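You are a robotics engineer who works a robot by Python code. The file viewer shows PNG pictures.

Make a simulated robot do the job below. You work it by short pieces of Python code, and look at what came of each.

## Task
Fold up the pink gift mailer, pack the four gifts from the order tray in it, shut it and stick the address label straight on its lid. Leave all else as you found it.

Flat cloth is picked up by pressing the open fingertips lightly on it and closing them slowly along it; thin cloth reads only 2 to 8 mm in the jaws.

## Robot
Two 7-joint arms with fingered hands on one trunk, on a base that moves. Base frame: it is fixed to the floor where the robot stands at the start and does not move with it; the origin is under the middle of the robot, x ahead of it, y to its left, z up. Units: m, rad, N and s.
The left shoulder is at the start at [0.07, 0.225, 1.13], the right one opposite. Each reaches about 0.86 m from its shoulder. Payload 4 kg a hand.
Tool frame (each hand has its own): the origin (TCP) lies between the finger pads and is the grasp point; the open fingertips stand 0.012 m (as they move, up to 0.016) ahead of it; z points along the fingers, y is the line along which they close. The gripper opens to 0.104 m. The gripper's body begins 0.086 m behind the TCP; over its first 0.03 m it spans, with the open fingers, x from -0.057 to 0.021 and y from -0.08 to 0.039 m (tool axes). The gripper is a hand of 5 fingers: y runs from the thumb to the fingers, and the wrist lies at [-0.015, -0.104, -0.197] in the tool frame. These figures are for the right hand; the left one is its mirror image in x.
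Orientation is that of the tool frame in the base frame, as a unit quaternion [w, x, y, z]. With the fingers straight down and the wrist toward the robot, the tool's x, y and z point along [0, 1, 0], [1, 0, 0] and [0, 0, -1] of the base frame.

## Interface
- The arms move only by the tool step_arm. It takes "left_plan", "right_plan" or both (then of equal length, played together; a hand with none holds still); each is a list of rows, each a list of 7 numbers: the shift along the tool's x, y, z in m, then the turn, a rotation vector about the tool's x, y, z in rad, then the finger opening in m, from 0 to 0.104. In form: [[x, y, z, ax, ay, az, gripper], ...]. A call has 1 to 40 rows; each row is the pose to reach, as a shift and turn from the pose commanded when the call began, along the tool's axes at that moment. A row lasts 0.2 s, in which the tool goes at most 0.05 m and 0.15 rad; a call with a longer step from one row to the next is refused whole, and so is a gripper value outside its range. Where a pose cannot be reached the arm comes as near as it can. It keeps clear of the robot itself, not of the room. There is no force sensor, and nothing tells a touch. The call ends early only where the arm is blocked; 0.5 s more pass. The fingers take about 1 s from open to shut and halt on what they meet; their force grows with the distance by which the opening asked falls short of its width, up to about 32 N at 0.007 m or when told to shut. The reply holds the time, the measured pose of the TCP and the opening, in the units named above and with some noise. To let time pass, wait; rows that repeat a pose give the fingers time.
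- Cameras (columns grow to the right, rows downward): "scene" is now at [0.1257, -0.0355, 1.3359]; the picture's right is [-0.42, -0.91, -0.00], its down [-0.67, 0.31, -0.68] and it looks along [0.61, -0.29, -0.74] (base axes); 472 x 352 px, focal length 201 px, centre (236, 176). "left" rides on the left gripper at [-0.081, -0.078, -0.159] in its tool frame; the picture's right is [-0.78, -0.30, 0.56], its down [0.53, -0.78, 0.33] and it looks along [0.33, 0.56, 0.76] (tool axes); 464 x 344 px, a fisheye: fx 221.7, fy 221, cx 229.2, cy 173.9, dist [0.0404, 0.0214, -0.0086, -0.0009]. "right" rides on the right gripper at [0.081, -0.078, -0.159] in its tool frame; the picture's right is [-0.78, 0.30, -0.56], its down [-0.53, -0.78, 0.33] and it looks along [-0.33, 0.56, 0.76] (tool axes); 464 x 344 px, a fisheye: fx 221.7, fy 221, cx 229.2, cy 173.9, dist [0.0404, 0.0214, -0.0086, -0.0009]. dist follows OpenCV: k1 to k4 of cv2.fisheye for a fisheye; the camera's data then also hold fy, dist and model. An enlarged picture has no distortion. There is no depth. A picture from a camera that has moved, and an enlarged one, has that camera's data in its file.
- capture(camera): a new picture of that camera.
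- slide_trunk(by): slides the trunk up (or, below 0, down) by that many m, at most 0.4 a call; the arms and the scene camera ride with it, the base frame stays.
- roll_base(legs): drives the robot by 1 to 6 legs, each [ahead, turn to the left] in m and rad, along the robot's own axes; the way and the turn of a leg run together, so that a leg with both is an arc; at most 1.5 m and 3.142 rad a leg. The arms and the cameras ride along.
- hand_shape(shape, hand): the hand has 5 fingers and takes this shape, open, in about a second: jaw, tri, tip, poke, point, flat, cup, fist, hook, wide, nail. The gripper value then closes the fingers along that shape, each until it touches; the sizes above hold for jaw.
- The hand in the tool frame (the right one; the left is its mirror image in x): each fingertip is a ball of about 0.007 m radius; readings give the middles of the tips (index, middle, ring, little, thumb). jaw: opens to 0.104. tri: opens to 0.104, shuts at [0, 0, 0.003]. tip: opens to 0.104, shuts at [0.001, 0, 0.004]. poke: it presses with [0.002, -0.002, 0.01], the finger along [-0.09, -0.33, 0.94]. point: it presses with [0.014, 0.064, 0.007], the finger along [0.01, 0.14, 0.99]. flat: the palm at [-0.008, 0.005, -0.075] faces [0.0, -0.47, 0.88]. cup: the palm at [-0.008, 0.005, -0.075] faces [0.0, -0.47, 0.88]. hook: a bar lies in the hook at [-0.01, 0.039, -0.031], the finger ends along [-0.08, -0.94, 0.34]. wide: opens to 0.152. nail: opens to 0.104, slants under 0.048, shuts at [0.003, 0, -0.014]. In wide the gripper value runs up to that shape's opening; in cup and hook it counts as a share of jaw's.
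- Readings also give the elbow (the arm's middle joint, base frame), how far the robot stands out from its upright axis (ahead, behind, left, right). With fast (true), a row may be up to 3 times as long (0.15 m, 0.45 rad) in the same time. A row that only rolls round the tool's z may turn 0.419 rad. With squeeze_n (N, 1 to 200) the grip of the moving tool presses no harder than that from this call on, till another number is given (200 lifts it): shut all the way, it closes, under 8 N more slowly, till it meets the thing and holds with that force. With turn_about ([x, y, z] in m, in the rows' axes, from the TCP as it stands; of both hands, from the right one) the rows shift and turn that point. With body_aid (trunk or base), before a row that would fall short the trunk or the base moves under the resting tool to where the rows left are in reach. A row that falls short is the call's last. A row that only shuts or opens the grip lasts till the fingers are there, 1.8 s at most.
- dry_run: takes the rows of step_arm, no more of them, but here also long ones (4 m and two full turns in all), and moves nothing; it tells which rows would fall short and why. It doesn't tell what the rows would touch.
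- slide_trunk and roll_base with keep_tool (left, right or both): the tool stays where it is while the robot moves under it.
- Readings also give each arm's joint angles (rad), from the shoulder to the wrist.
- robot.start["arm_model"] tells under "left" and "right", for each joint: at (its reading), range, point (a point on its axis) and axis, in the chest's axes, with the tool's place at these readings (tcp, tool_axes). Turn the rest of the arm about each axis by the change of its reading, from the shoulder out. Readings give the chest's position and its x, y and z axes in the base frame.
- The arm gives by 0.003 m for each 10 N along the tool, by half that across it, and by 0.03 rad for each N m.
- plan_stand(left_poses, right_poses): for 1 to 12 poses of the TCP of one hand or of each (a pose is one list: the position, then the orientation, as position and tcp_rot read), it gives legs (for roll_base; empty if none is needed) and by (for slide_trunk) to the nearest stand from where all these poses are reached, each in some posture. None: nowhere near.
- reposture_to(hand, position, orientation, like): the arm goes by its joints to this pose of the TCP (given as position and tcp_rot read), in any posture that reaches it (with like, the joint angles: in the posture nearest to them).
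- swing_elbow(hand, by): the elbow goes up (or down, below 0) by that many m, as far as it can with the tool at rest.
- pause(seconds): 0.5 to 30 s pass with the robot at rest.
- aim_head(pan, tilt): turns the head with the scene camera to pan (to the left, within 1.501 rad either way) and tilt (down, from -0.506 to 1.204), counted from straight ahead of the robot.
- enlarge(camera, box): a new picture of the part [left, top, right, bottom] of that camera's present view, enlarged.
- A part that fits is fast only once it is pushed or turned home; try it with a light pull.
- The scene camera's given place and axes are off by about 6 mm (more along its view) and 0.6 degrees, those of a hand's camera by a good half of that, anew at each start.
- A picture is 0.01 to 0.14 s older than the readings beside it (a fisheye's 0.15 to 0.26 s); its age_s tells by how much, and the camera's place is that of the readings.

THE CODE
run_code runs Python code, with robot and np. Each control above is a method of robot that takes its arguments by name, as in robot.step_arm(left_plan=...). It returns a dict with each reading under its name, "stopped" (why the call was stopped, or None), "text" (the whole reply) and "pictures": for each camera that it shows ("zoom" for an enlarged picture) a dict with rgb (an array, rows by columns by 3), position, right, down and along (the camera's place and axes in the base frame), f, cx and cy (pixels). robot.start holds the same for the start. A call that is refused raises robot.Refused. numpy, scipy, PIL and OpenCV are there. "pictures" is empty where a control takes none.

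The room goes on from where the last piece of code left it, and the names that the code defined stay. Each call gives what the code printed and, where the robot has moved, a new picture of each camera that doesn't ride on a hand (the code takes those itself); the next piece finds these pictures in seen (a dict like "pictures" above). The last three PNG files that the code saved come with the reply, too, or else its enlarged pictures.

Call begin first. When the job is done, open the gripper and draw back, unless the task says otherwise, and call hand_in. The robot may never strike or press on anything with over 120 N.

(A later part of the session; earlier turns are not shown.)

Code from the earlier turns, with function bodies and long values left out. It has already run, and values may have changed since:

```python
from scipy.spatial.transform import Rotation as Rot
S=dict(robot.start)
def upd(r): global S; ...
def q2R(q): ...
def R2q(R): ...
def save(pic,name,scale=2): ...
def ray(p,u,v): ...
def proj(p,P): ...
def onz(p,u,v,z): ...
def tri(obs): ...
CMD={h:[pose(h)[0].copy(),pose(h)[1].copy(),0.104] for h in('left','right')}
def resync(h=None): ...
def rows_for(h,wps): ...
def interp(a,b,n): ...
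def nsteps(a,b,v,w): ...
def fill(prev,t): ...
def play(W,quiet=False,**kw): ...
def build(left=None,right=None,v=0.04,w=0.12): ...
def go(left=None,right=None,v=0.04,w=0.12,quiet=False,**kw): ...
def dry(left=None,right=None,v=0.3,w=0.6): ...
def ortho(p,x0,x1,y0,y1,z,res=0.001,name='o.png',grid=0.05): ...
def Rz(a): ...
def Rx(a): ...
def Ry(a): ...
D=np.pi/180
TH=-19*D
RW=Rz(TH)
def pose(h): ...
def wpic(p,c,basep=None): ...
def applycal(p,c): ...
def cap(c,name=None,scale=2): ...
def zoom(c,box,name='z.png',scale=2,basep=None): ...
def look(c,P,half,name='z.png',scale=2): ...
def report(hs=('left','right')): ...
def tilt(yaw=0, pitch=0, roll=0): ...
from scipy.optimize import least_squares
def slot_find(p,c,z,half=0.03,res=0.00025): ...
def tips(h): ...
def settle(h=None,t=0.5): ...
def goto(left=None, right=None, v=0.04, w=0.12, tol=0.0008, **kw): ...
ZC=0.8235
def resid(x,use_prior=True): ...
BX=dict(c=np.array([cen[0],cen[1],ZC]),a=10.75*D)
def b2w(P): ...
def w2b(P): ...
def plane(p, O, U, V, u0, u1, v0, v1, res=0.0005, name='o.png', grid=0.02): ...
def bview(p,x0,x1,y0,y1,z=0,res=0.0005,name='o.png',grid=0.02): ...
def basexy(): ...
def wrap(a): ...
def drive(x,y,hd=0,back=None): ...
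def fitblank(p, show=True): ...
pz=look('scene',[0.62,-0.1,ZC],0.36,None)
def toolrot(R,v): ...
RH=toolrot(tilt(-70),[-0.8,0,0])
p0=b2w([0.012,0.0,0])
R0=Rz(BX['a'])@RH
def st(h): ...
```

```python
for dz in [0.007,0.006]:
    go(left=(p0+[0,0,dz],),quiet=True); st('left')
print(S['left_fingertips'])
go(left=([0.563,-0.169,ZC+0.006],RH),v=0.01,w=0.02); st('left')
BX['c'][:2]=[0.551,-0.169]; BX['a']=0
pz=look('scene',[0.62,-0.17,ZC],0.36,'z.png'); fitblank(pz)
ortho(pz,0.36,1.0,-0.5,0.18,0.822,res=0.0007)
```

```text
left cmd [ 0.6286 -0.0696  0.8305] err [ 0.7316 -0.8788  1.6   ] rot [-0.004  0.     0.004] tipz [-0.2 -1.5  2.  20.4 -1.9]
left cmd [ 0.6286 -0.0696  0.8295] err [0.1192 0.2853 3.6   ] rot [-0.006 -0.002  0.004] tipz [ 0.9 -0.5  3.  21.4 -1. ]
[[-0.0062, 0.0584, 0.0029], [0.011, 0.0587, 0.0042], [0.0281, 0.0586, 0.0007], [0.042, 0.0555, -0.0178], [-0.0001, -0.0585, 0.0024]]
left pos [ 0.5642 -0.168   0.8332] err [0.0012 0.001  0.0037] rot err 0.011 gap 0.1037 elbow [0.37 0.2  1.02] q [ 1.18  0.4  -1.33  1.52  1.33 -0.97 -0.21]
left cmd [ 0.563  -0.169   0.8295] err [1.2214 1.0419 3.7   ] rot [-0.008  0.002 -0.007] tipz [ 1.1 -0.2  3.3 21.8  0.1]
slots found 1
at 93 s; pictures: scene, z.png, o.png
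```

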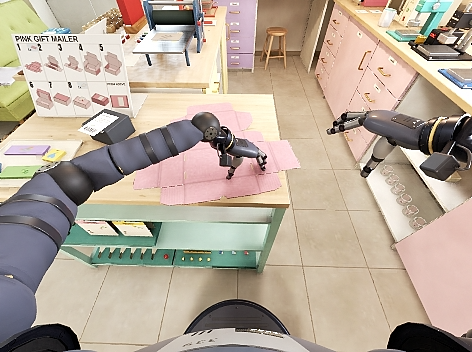

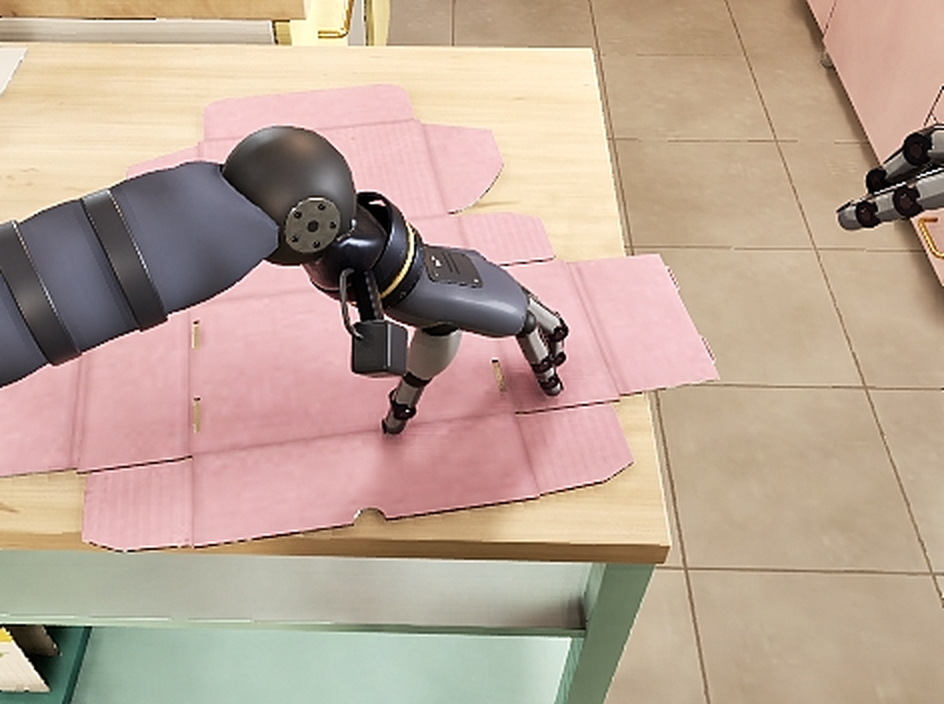

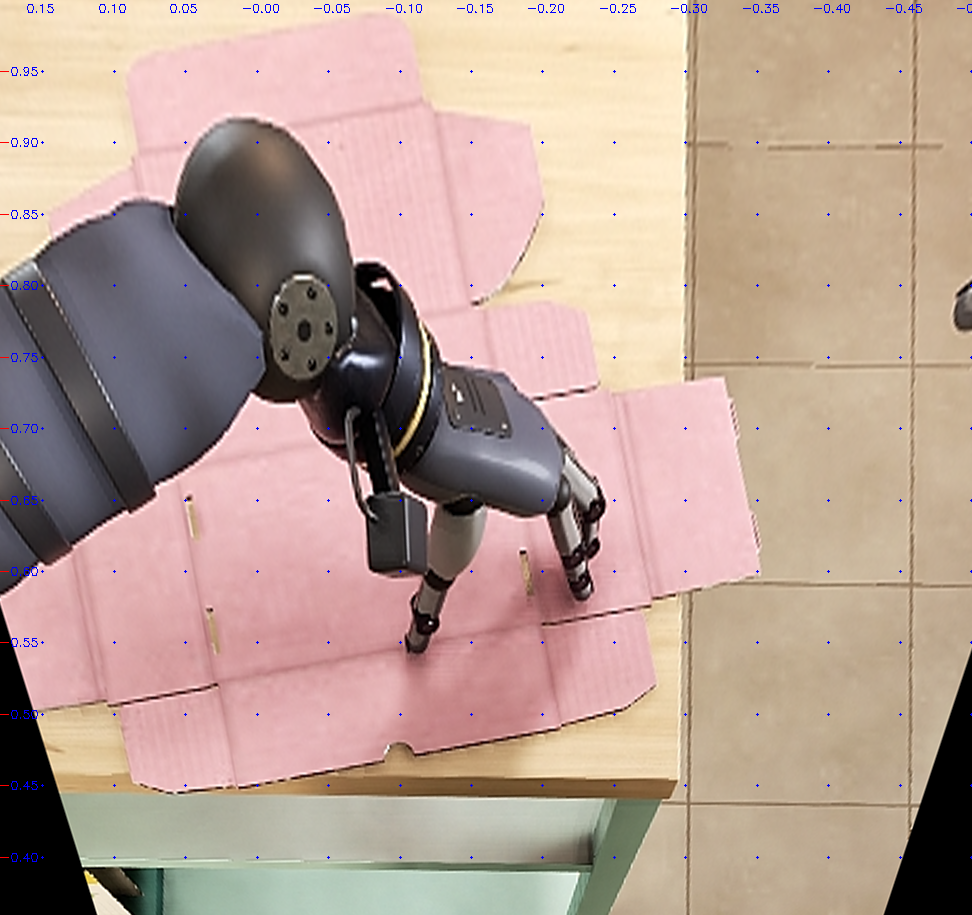

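```python
BX['c'][:2]=[0.6168,-0.0718]; BX['a']=10.7*D
print(S['left_fingertips'])
T=tips('left'); print(T)
CAMP={'right':np.array([0.081,-0.078,-0.159]),'left':np.array([-0.081,-0.078,-0.159])}
p=look('right',T[0],0.05,'z1.png')
p=look('left',T[4],0.04,'z2.png')
p=look('left',T[0],0.04,'z3.png')
```

```text
[[-0.0062, 0.0584, 0.0029], [0.011, 0.0587, 0.0042], [0.0281, 0.0586, 0.0007], [0.042, 0.0555, -0.0178], [-0.0008, -0.0595, 0.0013]]
[[ 0.5788 -0.2249  0.8316]
 [ 0.595  -0.2192  0.8303]
 [ 0.611  -0.2131  0.8338]
 [ 0.6227 -0.205   0.8523]
 [ 0.5428 -0.1125  0.8306]]
at 93 s; pictures: z1.png, z2.png, z3.png
```

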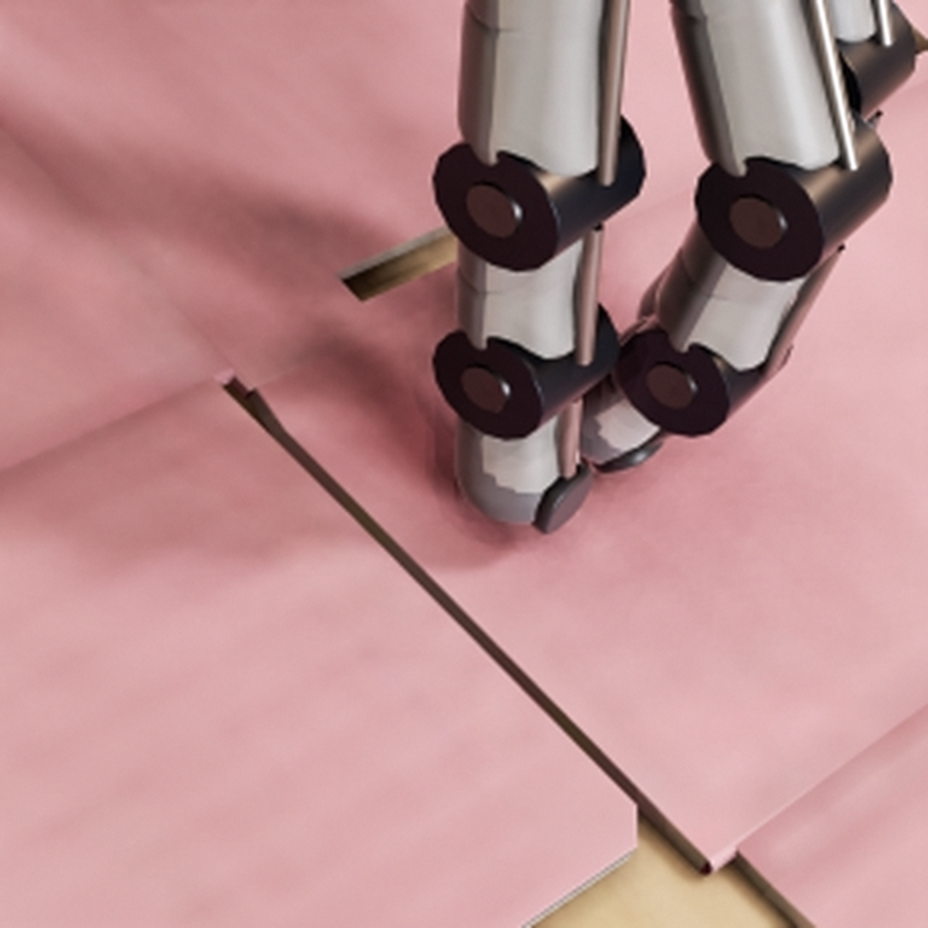

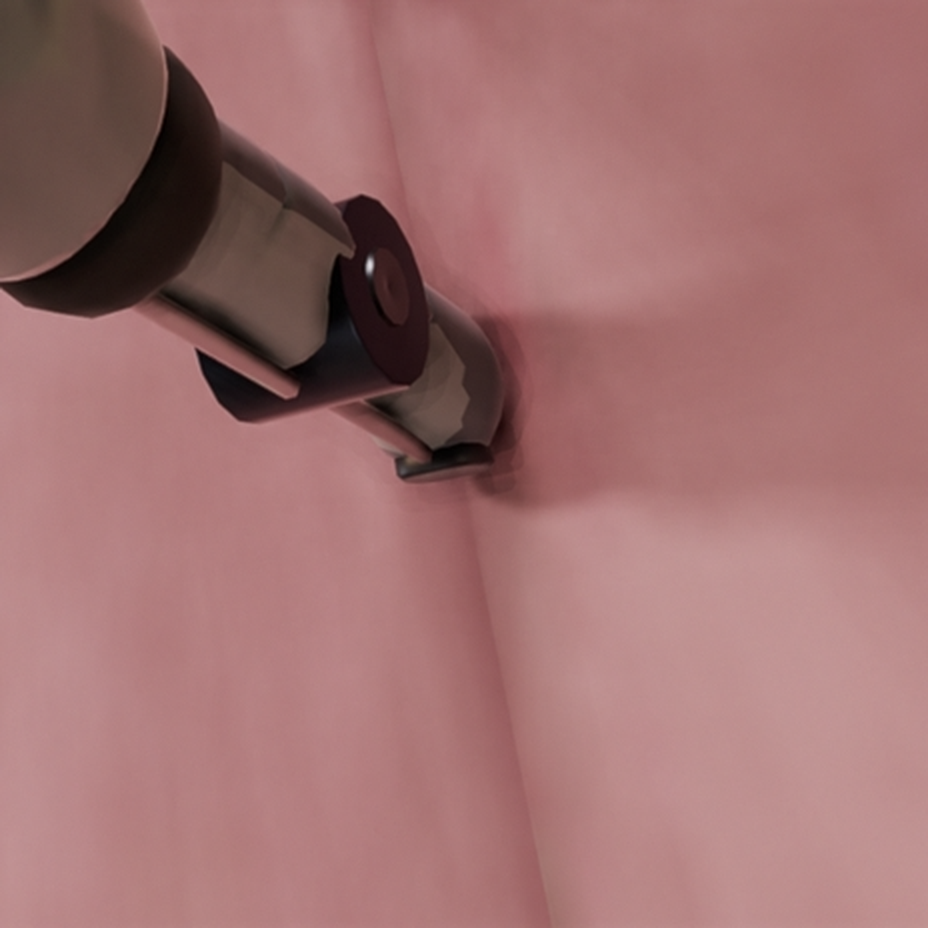

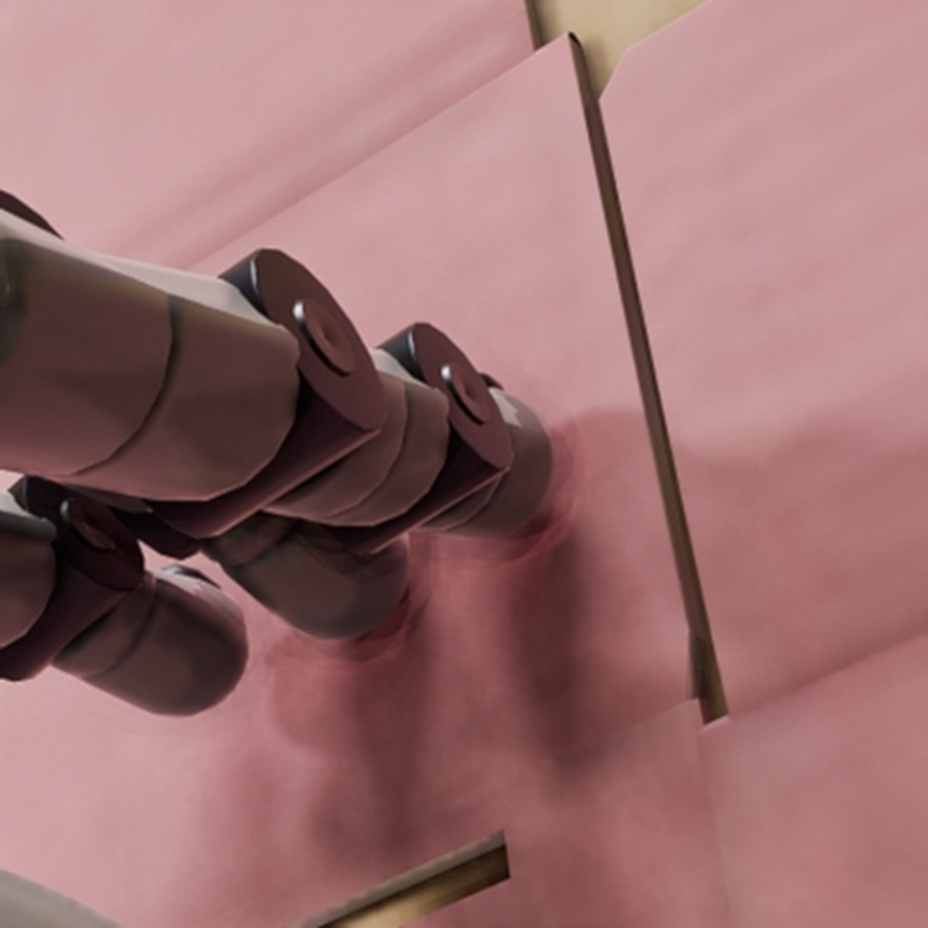

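```python
def shape(h,sh,g=None):
    upd(robot.hand_shape(shape=sh,hand=h)); 
    CMD[h][2]=g if g is not None else 0.104
    print(h,sh,S[h+'_fingertips'],S[h+'_finger_gap'])
def tipl(h,i=1): return np.array(S[h+'_fingertips'][i])
def at(h,P,R,i=1,off=None): 
    return np.array(P,float)-R@(tipl(h,i) if off is None else np.array(off))
go(left=(CMD['left'][0]+[0,0,0.06],),quiet=True)
shape('left','flat'); resync()
RF=tilt(-45,-8)
P=b2w([0.05,0.0,0.007])
print((np.array(S['left_fingertips'])@RF.T)[:,2])
goto(left=[(at('left',P+[0,0,0.05],RF),RF),(at('left',P+[0,0,0.006],RF),RF)]); st('left')
b=CMD['left'][0].copy()
for dz in [0.005,0.008,0.011]:
    go(left=(b-[0,0,dz],),quiet=True); st('left'); print(S['left_fingertips'])
go(left=(CMD['left'][0]+[-0.015,-0.015,0],),v=0.005); st('left')
pz=look('scene',[0.62,-0.1,ZC],0.25,'z.png'); fitblank(pz)
```

```text
left flat [[-0.0112, 0.095, -0.0232], [0.0097, 0.1016, -0.0144], [0.0317, 0.0927, -0.0195], [0.0529, 0.0729, -0.0328], [-0.0463, 0.053, -0.0455]] 0.0
[0.0098 0.0001 0.0064 0.0223 0.0377]
left pos [0.5841 0.0035 0.8381] err [-0.0024  0.0003  0.0017] rot err 0.008 gap 0.0 elbow [0.32 0.29 1.05] q [ 1.21  0.71 -1.32  1.63  1.26 -1.1   0.08]
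left cmd [0.5865 0.0032 0.8364] err [-2.413   0.2676  1.7199] rot [ 0.008  0.001 -0.002] tipz [17.9 11.3 18.1 29.3 45.2]
left cmd [0.5865 0.0032 0.8314] err [-2.5308 -0.619   0.7199] rot [ 0.006  0.001 -0.001] tipz [12.1  5.6 12.3 23.4 39.4]
[[-0.012, 0.0962, -0.0247], [0.011, 0.1064, -0.0196], [0.0329, 0.0971, -0.025], [0.0549, 0.0741, -0.0329], [-0.0398, 0.0578, -0.0467]]
left cmd [0.5865 0.0032 0.8284] err [-2.8238  0.2319  1.4199] rot [ 0.008  0.001 -0.001] tipz [ 9.6  3.1  9.8 22.6 36.9]
[[-0.012, 0.0962, -0.0247], [0.011, 0.1064, -0.0196], [0.0329, 0.0971, -0.025], [0.0544, 0.0738, -0.0345], [-0.0398, 0.0578, -0.0467]]
left cmd [0.5865 0.0032 0.8254] err [-3.0423 -0.0548  0.8199] rot [ 0.01   0.002 -0.001] tipz [ 5.8 -0.7  6.  18.5 33.2]
[[-0.012, 0.0962, -0.0247], [0.011, 0.1064, -0.0196], [0.0329, 0.0971, -0.025], [0.0536, 0.0742, -0.0341], [-0.0398, 0.0578, -0.0467]]
left pos [ 0.5683 -0.0125  0.8277] err [-0.0032 -0.0006  0.0023] rot err 0.01 gap 0.0 elbow [0.32 0.29 1.04] q [ 1.2   0.71 -1.35  1.69  1.22 -1.08  0.16]
left cmd [ 0.5715 -0.0118  0.8254] err [-3.1948 -0.6369  2.3199] rot [ 0.01  -0.    -0.001] tipz [ 7.3  0.7  7.4 19.8 34.7]
blank [ 0.6164 -0.0717] 10.63 n 3 res [0.7274 0.6423 0.4832]
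at 101 s; pictures: scene, z.png
```

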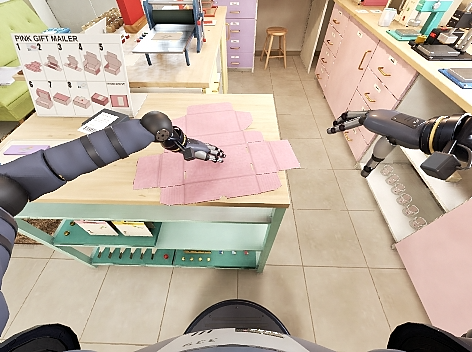

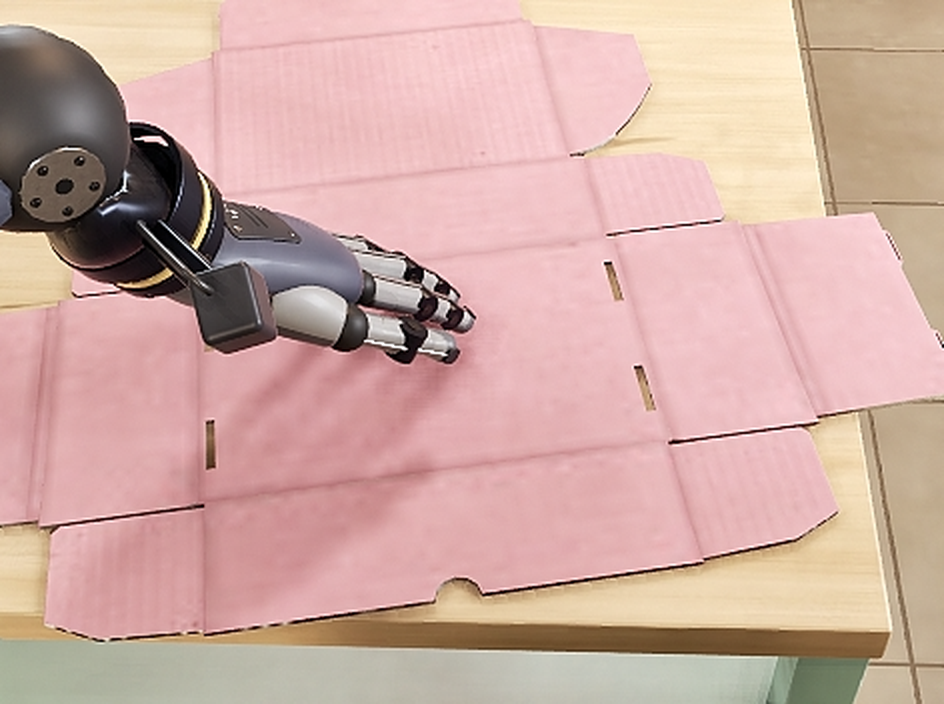

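```python
for k in range(2):
    go(left=(CMD['left'][0]-[0,0,0.002],),quiet=True); st('left'); print(S['left_fingertips'])
go(left=(CMD['left'][0]+[-0.015,-0.015,0],),v=0.005); st('left'); print(S['left_fingertips'])
pz=look('scene',[0.62,-0.1,ZC],0.25,'z.png'); fitblank(pz)
```

```text
left cmd [ 0.5715 -0.0118  0.8234] err [-4.1792 -0.2355  2.9199] rot [0.006 0.001 0.001] tipz [ 6.3  1.   6.5 18.8 33.6]
[[-0.012, 0.0962, -0.0247], [0.0112, 0.1065, -0.0209], [0.0329, 0.0971, -0.025], [0.0536, 0.0742, -0.0341], [-0.0398, 0.0578, -0.0467]]
left cmd [ 0.5715 -0.0118  0.8214] err [-2.5517  1.4882  1.1199] rot [0.002 0.002 0.001] tipz [ 2.9 -2.4  3.1 15.4 30. ]
[[-0.012, 0.0962, -0.0247], [0.0104, 0.107, -0.0209], [0.0329, 0.0971, -0.025], [0.0536, 0.0742, -0.0341], [-0.0398, 0.0578, -0.0467]]
left pos [ 0.5555 -0.027   0.8234] err [-0.001  -0.0002  0.002 ] rot err 0.008 gap 0.0 elbow [0.32 0.29 1.03] q [ 1.18  0.7  -1.36  1.74  1.16 -1.08  0.23]
left cmd [ 0.5565 -0.0268  0.8214] err [-1.0486 -0.216   2.0199] rot [-0.001  0.003 -0.008] tipz [ 4.  -2.8  4.3 18.6 31. ]
[[-0.012, 0.0962, -0.0247], [0.0113, 0.1067, -0.0192], [0.0329, 0.0971, -0.025], [0.055, 0.0764, -0.0364], [-0.0398, 0.0578, -0.0467]]
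blank [ 0.6168 -0.0718] 10.46 n 3 res [0.8467 0.8242 0.4255]
at 103 s; pictures: scene, z.png
```

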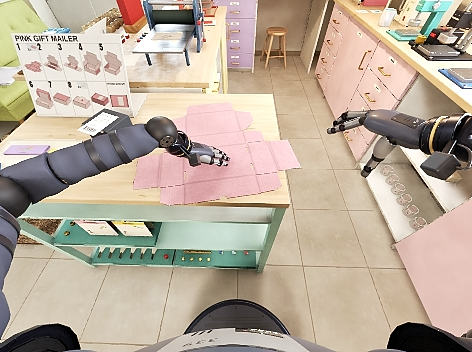

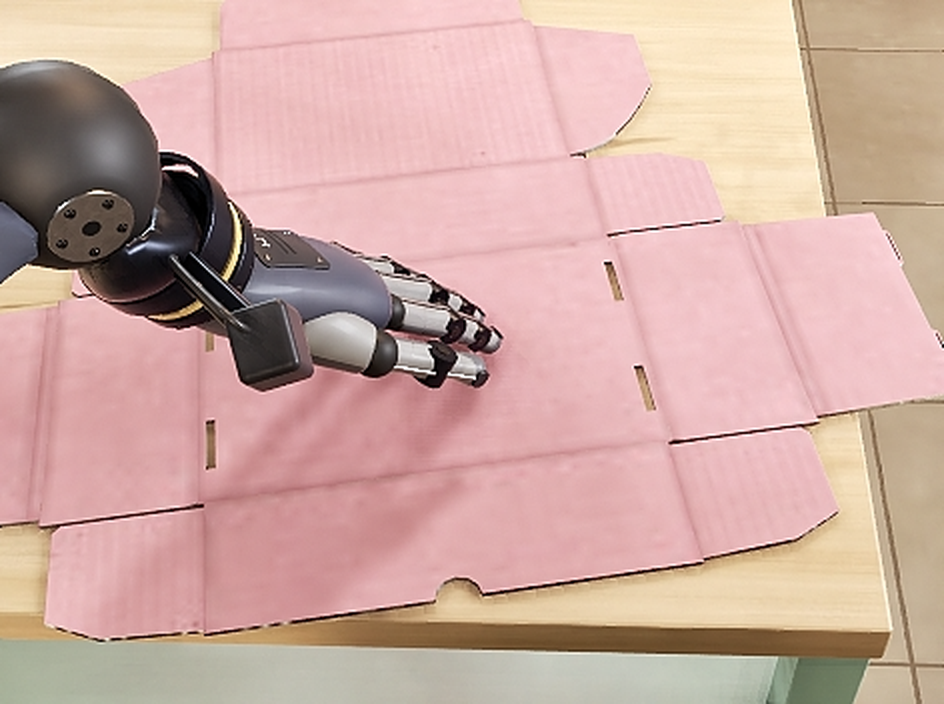

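```python
for k in range(4):
    go(left=(CMD['left'][0]-[0,0,0.002],),quiet=True); st('left'); print(S['left_fingertips'])
    if pose('left')[0][2]-CMD['left'][0][2]>0.006: break
go(left=(CMD['left'][0]+[-0.012,-0.012,0],),v=0.005); st('left'); print(S['left_fingertips'])
pz=look('scene',[0.62,-0.1,ZC],0.25,'z.png'); fitblank(pz)
p=look('right',tips('left')[1],0.06,'z1.png')
```

```text
left cmd [ 0.5565 -0.0268  0.8194] err [-2.0981  0.3745  2.8199] rot [-0.007  0.004 -0.003] tipz [ 3.4 -3.6  3.8 17.9 30.2]
[[-0.012, 0.0962, -0.0247], [0.0098, 0.1065, -0.0189], [0.0329, 0.0971, -0.025], [0.055, 0.0764, -0.0364], [-0.0398, 0.0578, -0.0467]]
left cmd [ 0.5565 -0.0268  0.8174] err [-1.8671 -0.6036  2.6199] rot [-0.013  0.002 -0.003] tipz [ 1.8 -4.5  2.1 16.1 28.4]
[[-0.012, 0.0962, -0.0247], [0.0108, 0.1063, -0.0196], [0.0329, 0.0971, -0.025], [0.055, 0.0764, -0.0364], [-0.0398, 0.0578, -0.0467]]
left cmd [ 0.5565 -0.0268  0.8154] err [-1.8639 -0.9198  5.5199] rot [-0.015  0.004 -0.005] tipz [ 2.9 -2.7  3.3 17.3 29.4]
[[-0.012, 0.0962, -0.0247], [0.0101, 0.1077, -0.0204], [0.0329, 0.0971, -0.025], [0.055, 0.0764, -0.0364], [-0.0398, 0.0578, -0.0467]]
left cmd [ 0.5565 -0.0268  0.8134] err [-0.3511 -0.3989  6.9199] rot [-0.024  0.006 -0.004] tipz [ 3.2 -1.9  3.6 17.5 29.3]
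[[-0.012, 0.0962, -0.0247], [0.011, 0.1077, -0.0208], [0.0329, 0.0971, -0.025], [0.055, 0.0764, -0.0364], [-0.0398, 0.0578, -0.0467]]
left pos [ 0.5438 -0.0378  0.8188] err [-0.0007  0.001   0.0054] rot err 0.029 gap 0.0 elbow [0.32 0.28 1.03] q [ 1.16  0.7  -1.36  1.8   1.1  -1.07  0.3 ]
left cmd [ 0.5445 -0.0388  0.8134] err [-0.675   1.0119  5.4199] rot [-0.024  0.007 -0.014] tipz [ 1.7 -2.3  2.3 16.2 27.7]
[[-0.012, 0.0962, -0.0247], [0.0118, 0.1075, -0.0218], [0.0329, 0.0971, -0.025], [0.055, 0.0764, -0.0364], [-0.0398, 0.0578, -0.0467]]
blank [ 0.6101 -0.0744] 12.46 n 4 res [8.9403 8.4449 1.2267 1.4219]
at 107 s; pictures: scene, z.png, z1.png
```

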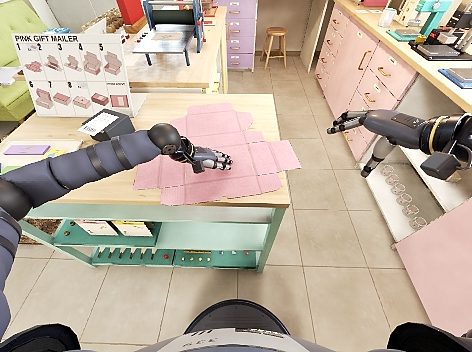

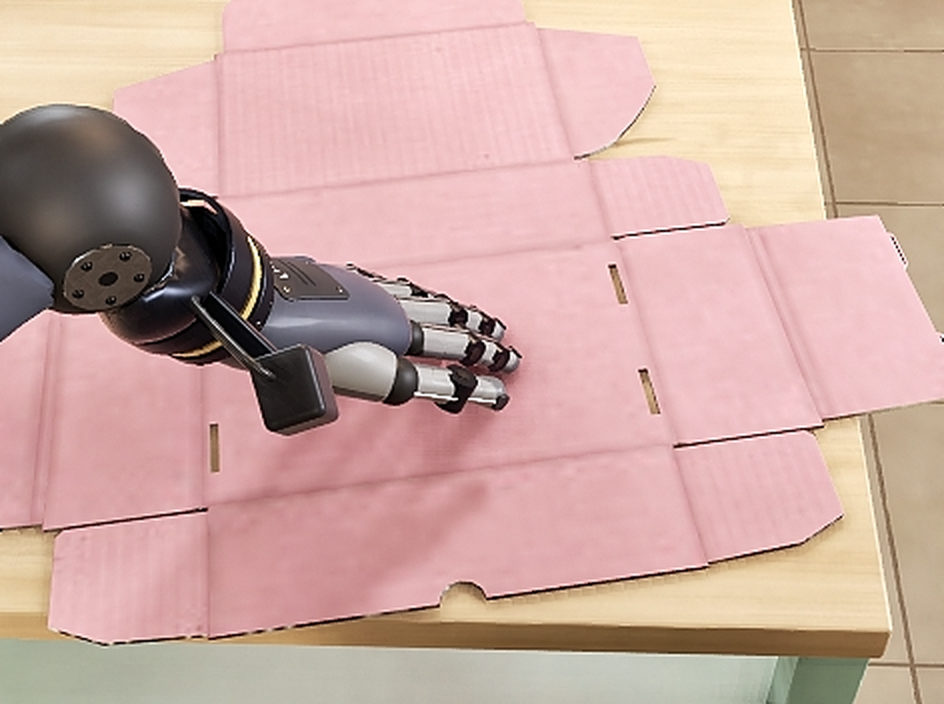

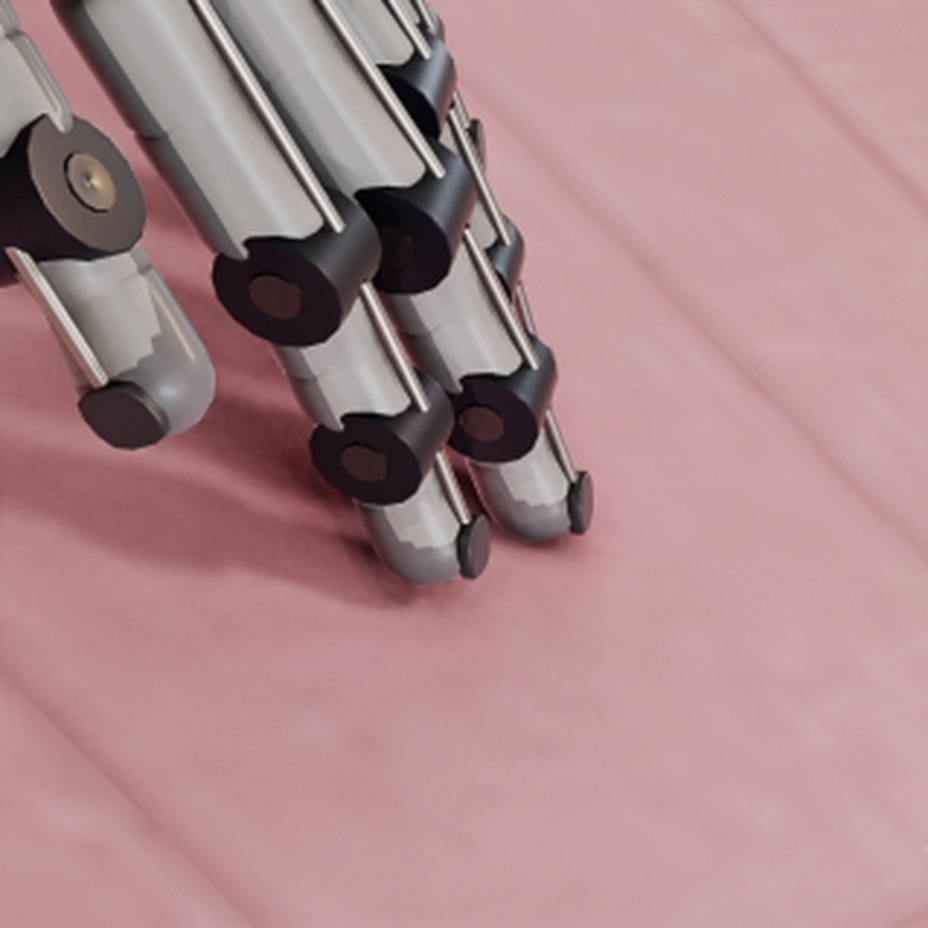

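```python
go(left=(CMD['left'][0]+[0,0,0.02],),v=0.01,quiet=True)
go(left=([0.48,0.08,0.96],),quiet=True); resync(); shape('left','jaw')
AM=robot.start['arm_model']
def fk(h,q,full=False):
    m=AM[h]; R=np.eye(3); t=np.zeros(3); pts=[]
    for i in range(7):
        a=np.array(m['axis'][i]); a=a/np.linalg.norm(a); p=np.array(m['point'][i])
        pts.append(R@p+t)
        Ri=Rot.from_rotvec(a*(q[i]-m['at'][i])).as_matrix()
        t=R@(p-Ri@p)+t; R=R@Ri
    P=R@np.array(m['tcp'])+t; Rt=R@np.array(m['tool_axes']).T
    return (P,Rt,pts) if full else (P,Rt)
def chest(dz=0,base=None):
    C=RW.T@np.array(S['chest position']); A=RW.T@np.array(S['chest axes']).T
    if base is not None: C=np.array([base[0],base[1],C[2]]); A=Rz(base[2])
    return C+[0,0,dz],A
def ik(h,P,R,q0=None,dz=0,base=None):
    C,A=chest(dz,base); Pc=A.T@(np.array(P)-C); Rc=A.T@R
    rg=np.array(AM[h]['range']); q0=np.array(S[h+'_joint angles'] if q0 is None else q0); q0=np.clip(q0,rg[:,0]+0.06,rg[:,1]-0.06)
    def f(q):
        p,r=fk(h,q); return np.r_[(p-Pc)*10,Rot.from_matrix(r.T@Rc).as_rotvec()*2,(q-q0)*0.01]
    s=least_squares(f,q0,bounds=(rg[:,0]+0.05,rg[:,1]-0.05),max_nfev=60)
    p,r,pts=fk(h,s.x,True)
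    return s.x,np.linalg.norm(p-Pc),Rot.from_matrix(r.T@Rc).magnitude(),A@pts[3]+C,A@pts[5]+C
def iks(h,P,R,n=10,dz=0,base=None):
    rg=np.array(AM[h]['range']); rs=np.random.RandomState(0)
    for k in range(n):
        q,e,er,el,wr=ik(h,P,R,None if k==0 else rg[:,0]+(rg[:,1]-rg[:,0])*(0.1+0.8*rs.rand(7)),dz,base)
        if e<0.002 and er<0.02 or k==0: print(k,q.round(2),round(e,3),round(er,2),'elbow',el.round(2))
for h in('left','right'):
    C,A=chest(); p,r=fk(h,S[h+'_joint angles']); print(A@p+C-pose(h)[0],Rot.from_matrix((A@r).T@pose(h)[1]).magnitude())
pz=look('scene',[0.62,-0.1,ZC],0.25,''); c,a=fitblank(pz); BX['c'][:2]=c; BX['a']=a
ZC=0.8225; BX['c'][2]=ZC
Pp=b2w([0.03,-0.255,-0.001]); print(Pp)
Rpd=tilt(90+10,90); Rpu=toolrot(Rpd,[0,0,180])
print('palm down'); iks('right',Pp,Rpd); print('palm up'); iks('right',Pp,Rpu)
```

```text
left jaw [[-0.0051, 0.0598, 0.0017], [0.0105, 0.0608, 0.0042], [0.028, 0.063, -0.0012], [0.0449, 0.061, -0.0215], [-0.0072, -0.0532, 0.0037]] 0.0978
[ 0.0009 -0.0003  0.0003] 0.0014708707329891978
[-0.0001 -0.0004 -0.    ] 0.0023099094245568226
blank [ 0.6139 -0.0743] 10.48 n 4 res [0.5756 0.7015 0.6874 0.5325]
[ 0.6898 -0.3196  0.8215]
palm down
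0 [ 0.96  0.31 -1.26  0.13  0.24  1.82  1.2 ] 0.068 0.36 elbow [ 0.36 -0.44  0.95]
palm up
0 [ 1.2   0.29 -0.85  0.13  1.78 -1.61  1.15] 0.011 0.06 elbow [ 0.4  -0.44  1.03]
at 112 s; pictures: scene, 161_zoom.png
```

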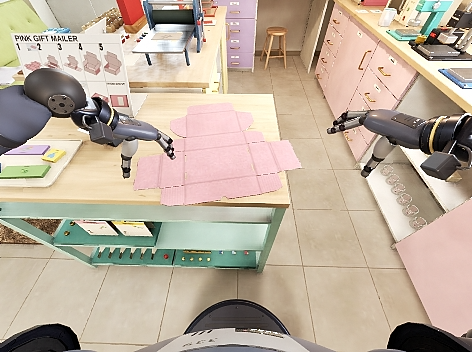

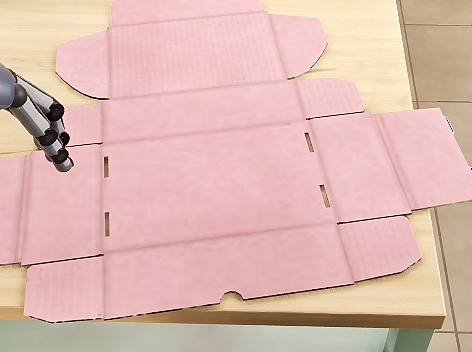

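```python
Pp=b2w([-0.048,-0.252,-0.001]); print(Pp)
for yaw in(40,60):
  Rpd=tilt(yaw,90); Rpu=toolrot(Rpd,[0,0,180])
  print(yaw,'palm down'); iks('right',Pp,Rpd,4);iks('right',Pp,Rpd,4,dz=-0.1); print('palm up'); iks('right',Pp,Rpu,4)
```

```text
[ 0.6125 -0.3308  0.8215]
40 palm down
0 [ 0.4   0.62 -0.88  1.08  0.54  1.21  0.32] 0.0 0.0 elbow [ 0.22 -0.55  0.88]
1 [ 0.25  0.43 -0.39  1.08  0.04  1.14  0.58] 0.0 0.0 elbow [ 0.19 -0.5   0.84]
2 [ 0.41  0.62 -0.9   1.08  0.56  1.21  0.31] 0.0 0.0 elbow [ 0.22 -0.55  0.88]
0 [ 0.37  0.78 -0.76  1.47  0.63  0.93  0.27] 0.0 0.0 elbow [ 0.2  -0.59  0.81]
1 [ 0.22  0.61 -0.42  1.47  0.22  0.84  0.53] 0.0 0.0 elbow [ 0.18 -0.55  0.77]
2 [ 0.5   0.86 -1.    1.47  0.82  1.02  0.16] 0.0 0.0 elbow [ 0.22 -0.61  0.84]
palm up
0 [ 0.16  0.53 -0.18  1.84  0.93 -1.    2.72] 0.0 0.0 elbow [ 0.16 -0.53  0.85]
1 [ 0.32  0.85 -0.57  1.84 -2.14  0.7  -0.15] 0.0 0.0 elbow [ 0.19 -0.61  0.92]
2 [ 1.    1.08 -1.51  1.84 -2.34  0.32  0.44] 0.0 0.0 elbow [ 0.25 -0.65  1.04]
3 [ 1.74  0.88 -2.52  1.84  2.45  0.27  2.33] 0.0 0.0 elbow [ 0.32 -0.61  1.15]
60 palm down
0 [ 0.64  0.54 -1.07  0.69  0.39  1.53  0.71] 0.0 0.0 elbow [ 0.28 -0.52  0.9 ]
1 [ 0.64  0.54 -1.06  0.69 -2.75 -1.53 -2.43] 0.0 0.0 elbow [ 0.28 -0.52  0.9 ]
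2 [ 0.57  0.5  -0.82  0.69  0.18  1.51  0.79] 0.0 0.0 elbow [ 0.27 -0.51  0.89]
0 [ 0.61  0.78 -0.97  1.18  0.43  1.21  0.71] 0.0 0.0 elbow [ 0.25 -0.59  0.84]
1 [ 0.56  0.75 -0.86  1.18 -2.8  -1.2  -2.38] 0.0 0.0 elbow [ 0.24 -0.58  0.83]
2 [ 0.59  0.76 -0.92  1.18  0.39  1.21  0.74] 0.0 0.0 elbow [ 0.25 -0.58  0.83]
palm up
0 [ 0.49  0.89 -0.67  1.61  1.64 -0.81  2.27] 0.0 0.0 elbow [ 0.22 -0.62  0.95]
1 [ 0.56  0.94 -0.8   1.61 -1.43  0.74 -0.88] 0.0 0.0 elbow [ 0.22 -0.63  0.97]
2 [ 0.93  1.05 -1.34  1.61 -1.12  0.51 -1.  ] 0.0 0.0 elbow [ 0.25 -0.64  1.03]
3 [ 0.81  1.03 -1.18  1.61  1.92 -0.57  2.19] 0.0 0.0 elbow [ 0.24 -0.64  1.01]
at 112 s; pictures: none, as the robot has not moved
```

```python
shape('right','tri'); resync()
Rp=tilt(45,90); zt=Rp[:,2]
Pp=b2w([-0.042,-0.251,-0.001])
goto(right=[([0.50,-0.46,0.95],tilt(45,60),0.06),(Pp-0.09*zt,Rp,0.06)])
goto(right=(Pp,Rp,0.05),v=0.02)
print(S['right_fingertips']); print(w2b(tips('right')))
p=look('scene',Pp,0.12,'z.png'); cap('right')
```

```text
right tri [[0.0079, 0.0568, 0.0042], [-0.0095, 0.0592, 0.0037], [-0.0252, -0.0072, -0.0517], [-0.0369, -0.0092, -0.0559], [0.0001, -0.06, 0.0019]] 0.1028
right pos [ 0.5534 -0.3922  0.8216] err [-0.0012  0.0002  0.0001] rot err 0.003 gap 0.0597 elbow [ 0.18 -0.59  0.9 ] q [ 0.26  0.78 -0.8   1.16  0.48  1.33  0.45]
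right pos [ 0.6195 -0.3299  0.8206] err [ 0.0013 -0.0011 -0.0009] rot err 0.002 gap 0.049 elbow [ 0.23 -0.54  0.88] q [ 0.44  0.58 -0.84  0.98  0.42  1.26  0.46]
[[0.0088, 0.0322, 0.0035], [-0.0085, 0.032, 0.0042], [-0.0252, -0.0073, -0.0561], [-0.0368, -0.0076, -0.0621], [0.0, -0.0322, 0.0027]]
[[-0.043  -0.243   0.0303]
 [-0.0326 -0.2569  0.0301]
 [-0.0729 -0.3049 -0.0091]
 [-0.0713 -0.3178 -0.0094]
 [-0.0387 -0.2508 -0.0341]]
at 124 s; pictures: scene, z.png, right.png
```

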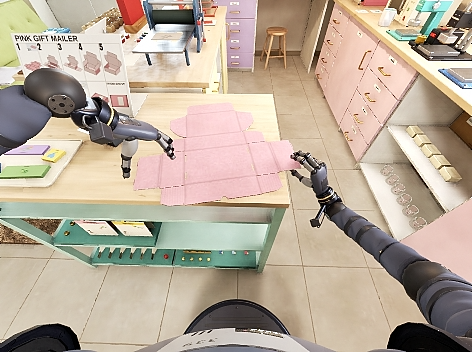

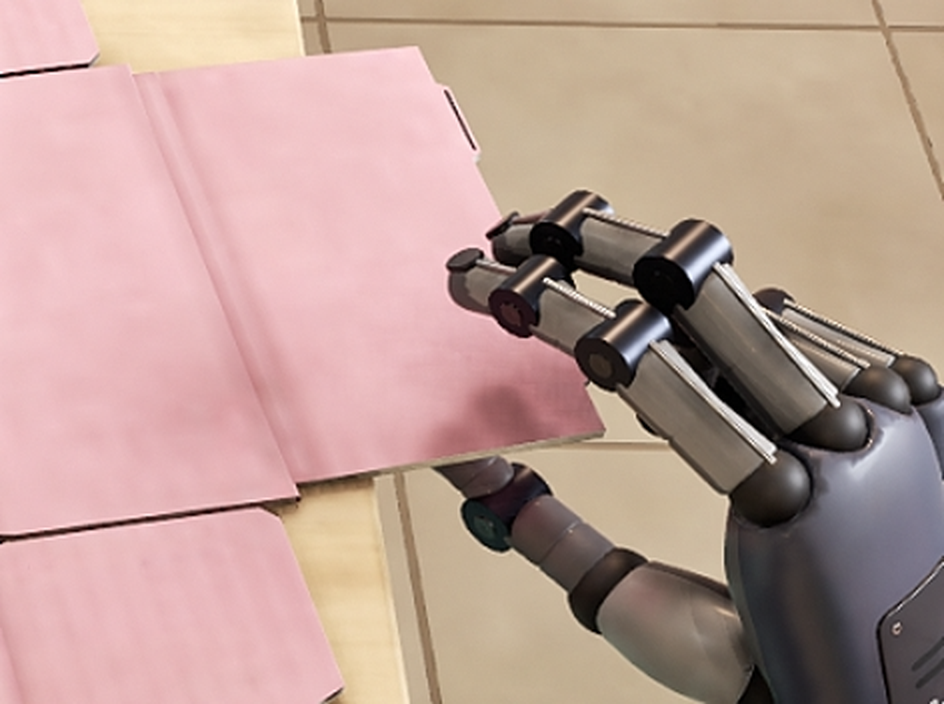

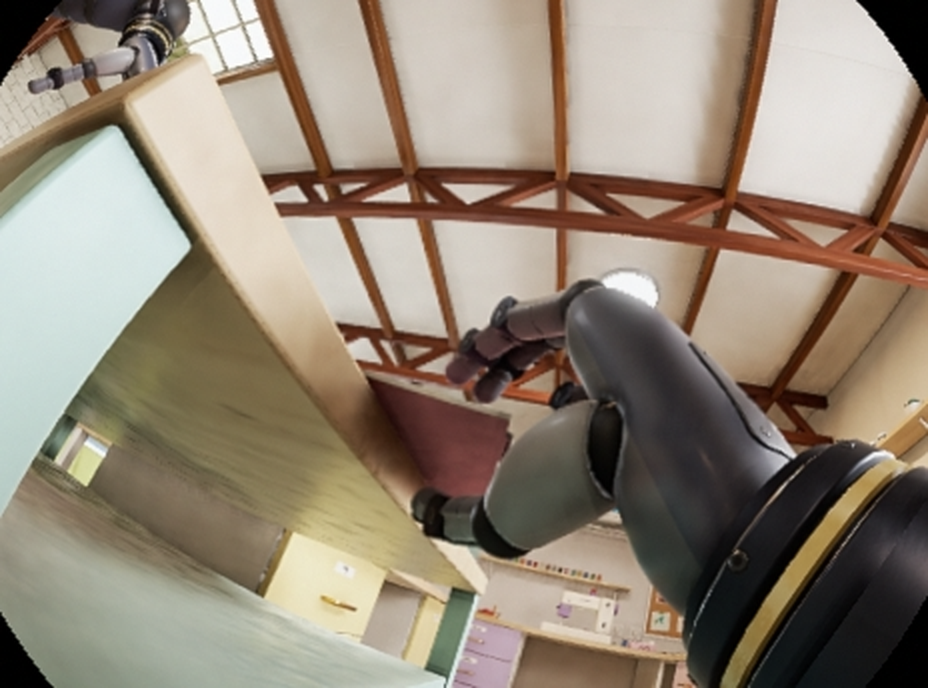

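```python
def grip(h,g,n=None,rows=1):
    kw={} if n is None else {'squeeze_n':n}
    W={h:[(CMD[h][0].copy(),CMD[h][1].copy(),g)]*rows}; play(W,quiet=True,**kw)
    print(h,'gap',S[h+'_finger_gap'],S[h+'_fingertips'])
grip('right',0.015); grip('right',0.0,15)
tgt=np.array([0.553,-0.169,ZC]); 
go(right=(tgt+[-0.042,-0.251,-0.0005],Rz(-BX['a'])@Rp),v=0.01,w=0.02)
BX['c']=tgt.copy(); BX['a']=0
pz=look('scene',[0.6,-0.17,ZC],0.36,'z.png'); fitblank(pz)
ortho(pz,0.36,1.0,-0.5,0.18,0.822,res=0.0007)
```

```text
right gap 0.0132 [[0.0096, 0.0142, 0.0043], [-0.0094, 0.0149, 0.0036], [-0.0252, -0.0073, -0.0561], [-0.036, -0.0082, -0.0613], [0.0003, -0.0163, 0.0023]]
right gap 0.0003 [[0.0086, 0.0072, 0.0043], [-0.0096, 0.008, 0.0046], [-0.0252, -0.0073, -0.0561], [-0.036, -0.0082, -0.0613], [0.0003, -0.0076, 0.0036]]
right pos [ 0.511  -0.421   0.8218] err [-0.     -0.001  -0.0002] rot err 0.002 gap 0.0003 elbow [ 0.12 -0.61  0.91] q [ 0.01  0.85 -0.66  1.37  0.61  1.28  0.23]
blank [ 0.5595 -0.1689] -0.75 n 4 res [1.7687 1.3194 1.2784 1.002 ]
at 133 s; pictures: scene, z.png, o.png
```

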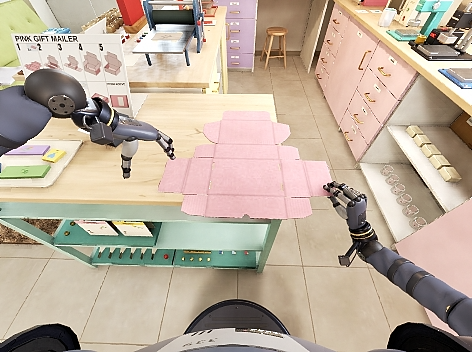

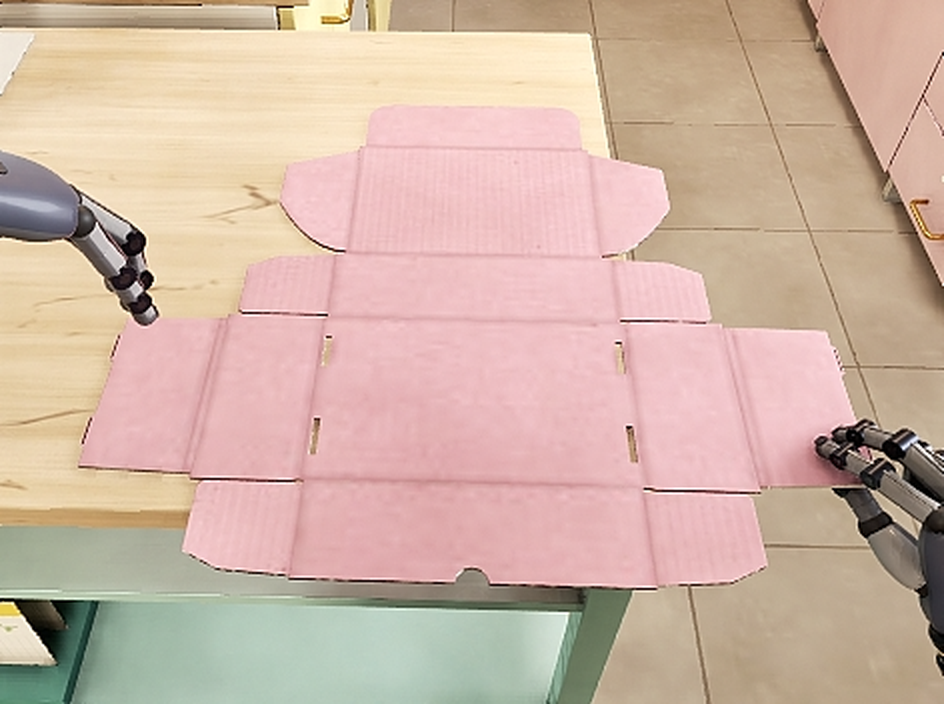

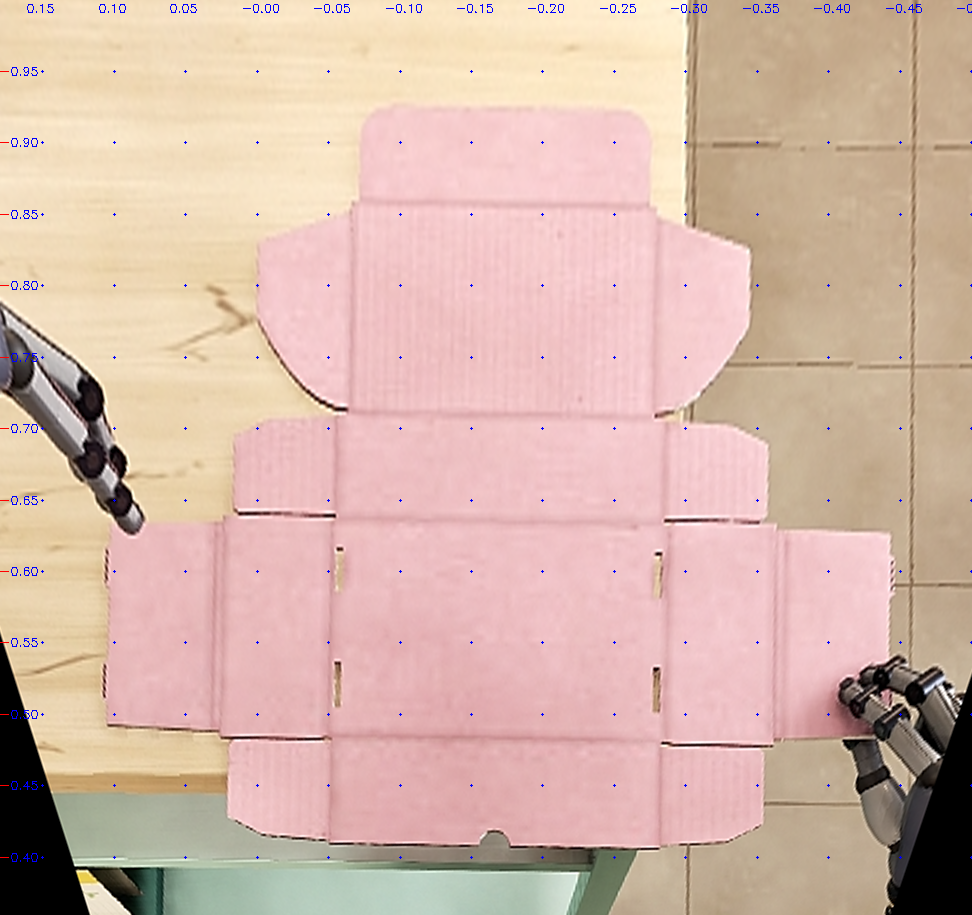

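```python
grip('right',0.05,200)
R=CMD['right'][1]
go(right=[(CMD['right'][0]-0.07*R[:,2],),([0.40,-0.47,0.90],tilt(25,40))],quiet=True); resync('right')
pz=look('scene',[0.56,-0.17,ZC],0.2,None); c,a=fitblank(pz); BX['c'][:2]=c; BX['a']=a
def hold(h,Pb,R,g=0.104,press=0.004,hi=0.10,via=None):
    P=b2w([Pb[0],Pb[1],0]); Rw=Rz(BX['a'])@R
    goto(**{h:([] if via is None else via)+[(P+[0,0,hi],Rw,g),(P+[0,0,0.022],Rw,g)]})
    low=tips(h)[:,2].min()-0.007-ZC
    go(**{h:(CMD[h][0]-[0,0,low+press],)},v=0.006,quiet=True); st(h)
RHL=toolrot(tilt(-80),[-1.0,0,0])
hold('left',[0.02,0.0],RHL)
shape('right','flat'); grip('right',0.104); resync('right')
RP=tilt(20,30)
def arc_front(th,r=0.055,off=0.008,y=-0.035):
    t=th*D; return b2w([-0.076-r*np.cos(t)-off*np.sin(t),y,-0.001+r*np.sin(t)-off*np.cos(t)])
TF=tipl('right').copy()
dry(right=[(at('right',arc_front(-20)-[0.05,0,0],RP),RP)]+[(at('right',arc_front(t),RP),RP) for t in(-20,20,60,90,130)])
```

```text
right gap 0.0497 [[0.0084, 0.0322, 0.0035], [-0.009, 0.0319, 0.0041], [-0.0243, -0.0071, -0.0561], [-0.0359, -0.0096, -0.062], [0.0, -0.033, 0.0036]]
blank [ 0.5589 -0.1685] -0.98 n 4 res [0.2921 0.3846 0.5    0.3058]
left pos [ 0.579  -0.1693  0.8456] err [ 0.0001 -0.0005  0.0011] rot err 0.009 gap 0.0947 elbow [0.38 0.18 1.02] q [ 1.2   0.34 -1.28  1.37  1.52 -1.06 -0.55]
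left cmd [ 0.5789 -0.1688  0.8268] err [-0.3855 -1.2204  4.6312] rot [-0.01   0.01  -0.006] tipz [ 0.7  0.   3.7 21.7 -0.2]
right flat [[0.0114, 0.0925, -0.0199], [-0.0102, 0.1039, -0.0177], [-0.0324, 0.0903, -0.0173], [-0.0552, 0.0687, -0.0289], [0.0455, 0.0537, -0.0456]] 0.0959
right gap 0.0 [[0.0127, 0.097, -0.0242], [-0.0108, 0.1056, -0.0202], [-0.0319, 0.0968, -0.0234], [-0.055, 0.0754, -0.0359], [0.0412, 0.0568, -0.0469]]
every row is in reach
right fingertips at the last pose, as now bent (base frame): [[0.408, -0.337, 0.866], [0.419, -0.36, 0.868], [0.409, -0.381, 0.867], [0.385, -0.405, 0.867], [0.362, -0.309, 0.866]]
at 149 s; pictures: scene, 181_zoom.png
```

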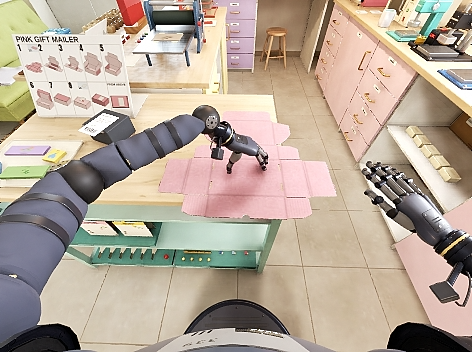

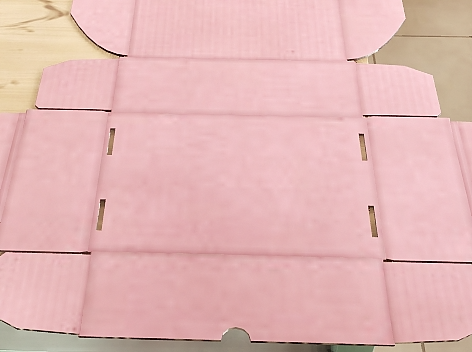

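```python
goto(right=[(at('right',[0.37,-0.36,0.92],RP),RP),(at('right',arc_front(-22)-[0.05,0,0],RP),RP)])
goto(right=(at('right',arc_front(-22),RP),RP),v=0.02)
print(w2b(tips('right')))
go(right=[(at('right',arc_front(t),RP),RP) for t in range(-15,46,5)],v=0.01); st('left')
pz=look('scene',[0.53,-0.17,ZC],0.26,'z.png'); cap('right'); cap('left')
```

```text
FELL SHORT 0.2691 0.113 ['right hand out of reach, approached as far as the arm can: row 2 (row 2: joint 4 at its end (1 is at the shoulder); short by 0.014 m and 0.017 rad)', "right joints allow a turn about the tool's z of: [0.0, -3.142]", 'trunk travel left (down, up): [-0.629, 0.311]']
right pos [ 0.3555 -0.4336  0.8772] err [ 0.0514 -0.2145  0.154 ] rot err 0.113 gap 0.0 elbow [ 0.19 -0.66  1.26] q [-0.58  2.09 -0.79  2.51  1.77  1.21 -0.54]
FELL SHORT 0.2536 0.116 ['right hand out of reach, approached as far as the arm can: row 1 (row 1: joint 4 at its end (1 is at the shoulder); short by 0.01 m and 0.0 rad)', "right joints allow a turn about the tool's z of: [0.0, -3.142]", 'trunk travel left (down, up): [-0.629, 0.311]']
right pos [ 0.3576 -0.4256  0.8704] err [ 0.0035 -0.2065  0.1472] rot err 0.116 gap 0.0 elbow [ 0.19 -0.66  1.24] q [-0.6   2.05 -0.75  2.51  1.79  1.18 -0.59]
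[[-0.1433 -0.2249  0.1237]
 [-0.1251 -0.2408  0.1263]
 [-0.1249 -0.2638  0.1237]
 [-0.1381 -0.2948  0.1212]
 [-0.1966 -0.2154  0.1193]]
right pos [ 0.3571 -0.4123  0.8591] err [-0.0005 -0.1932  0.0747] rot err 0.108 gap 0.0 elbow [ 0.18 -0.68  1.21] q [-0.64  1.96 -0.68  2.51  1.84  1.12 -0.68]
left cmd [ 0.5789 -0.1688  0.8268] err [-0.8119  0.325   4.9312] rot [-0.006  0.01  -0.006] tipz [ 0.8 -0.6  3.8 21.7  0.1]
at 157 s; pictures: scene, z.png, right.png, left.png
```

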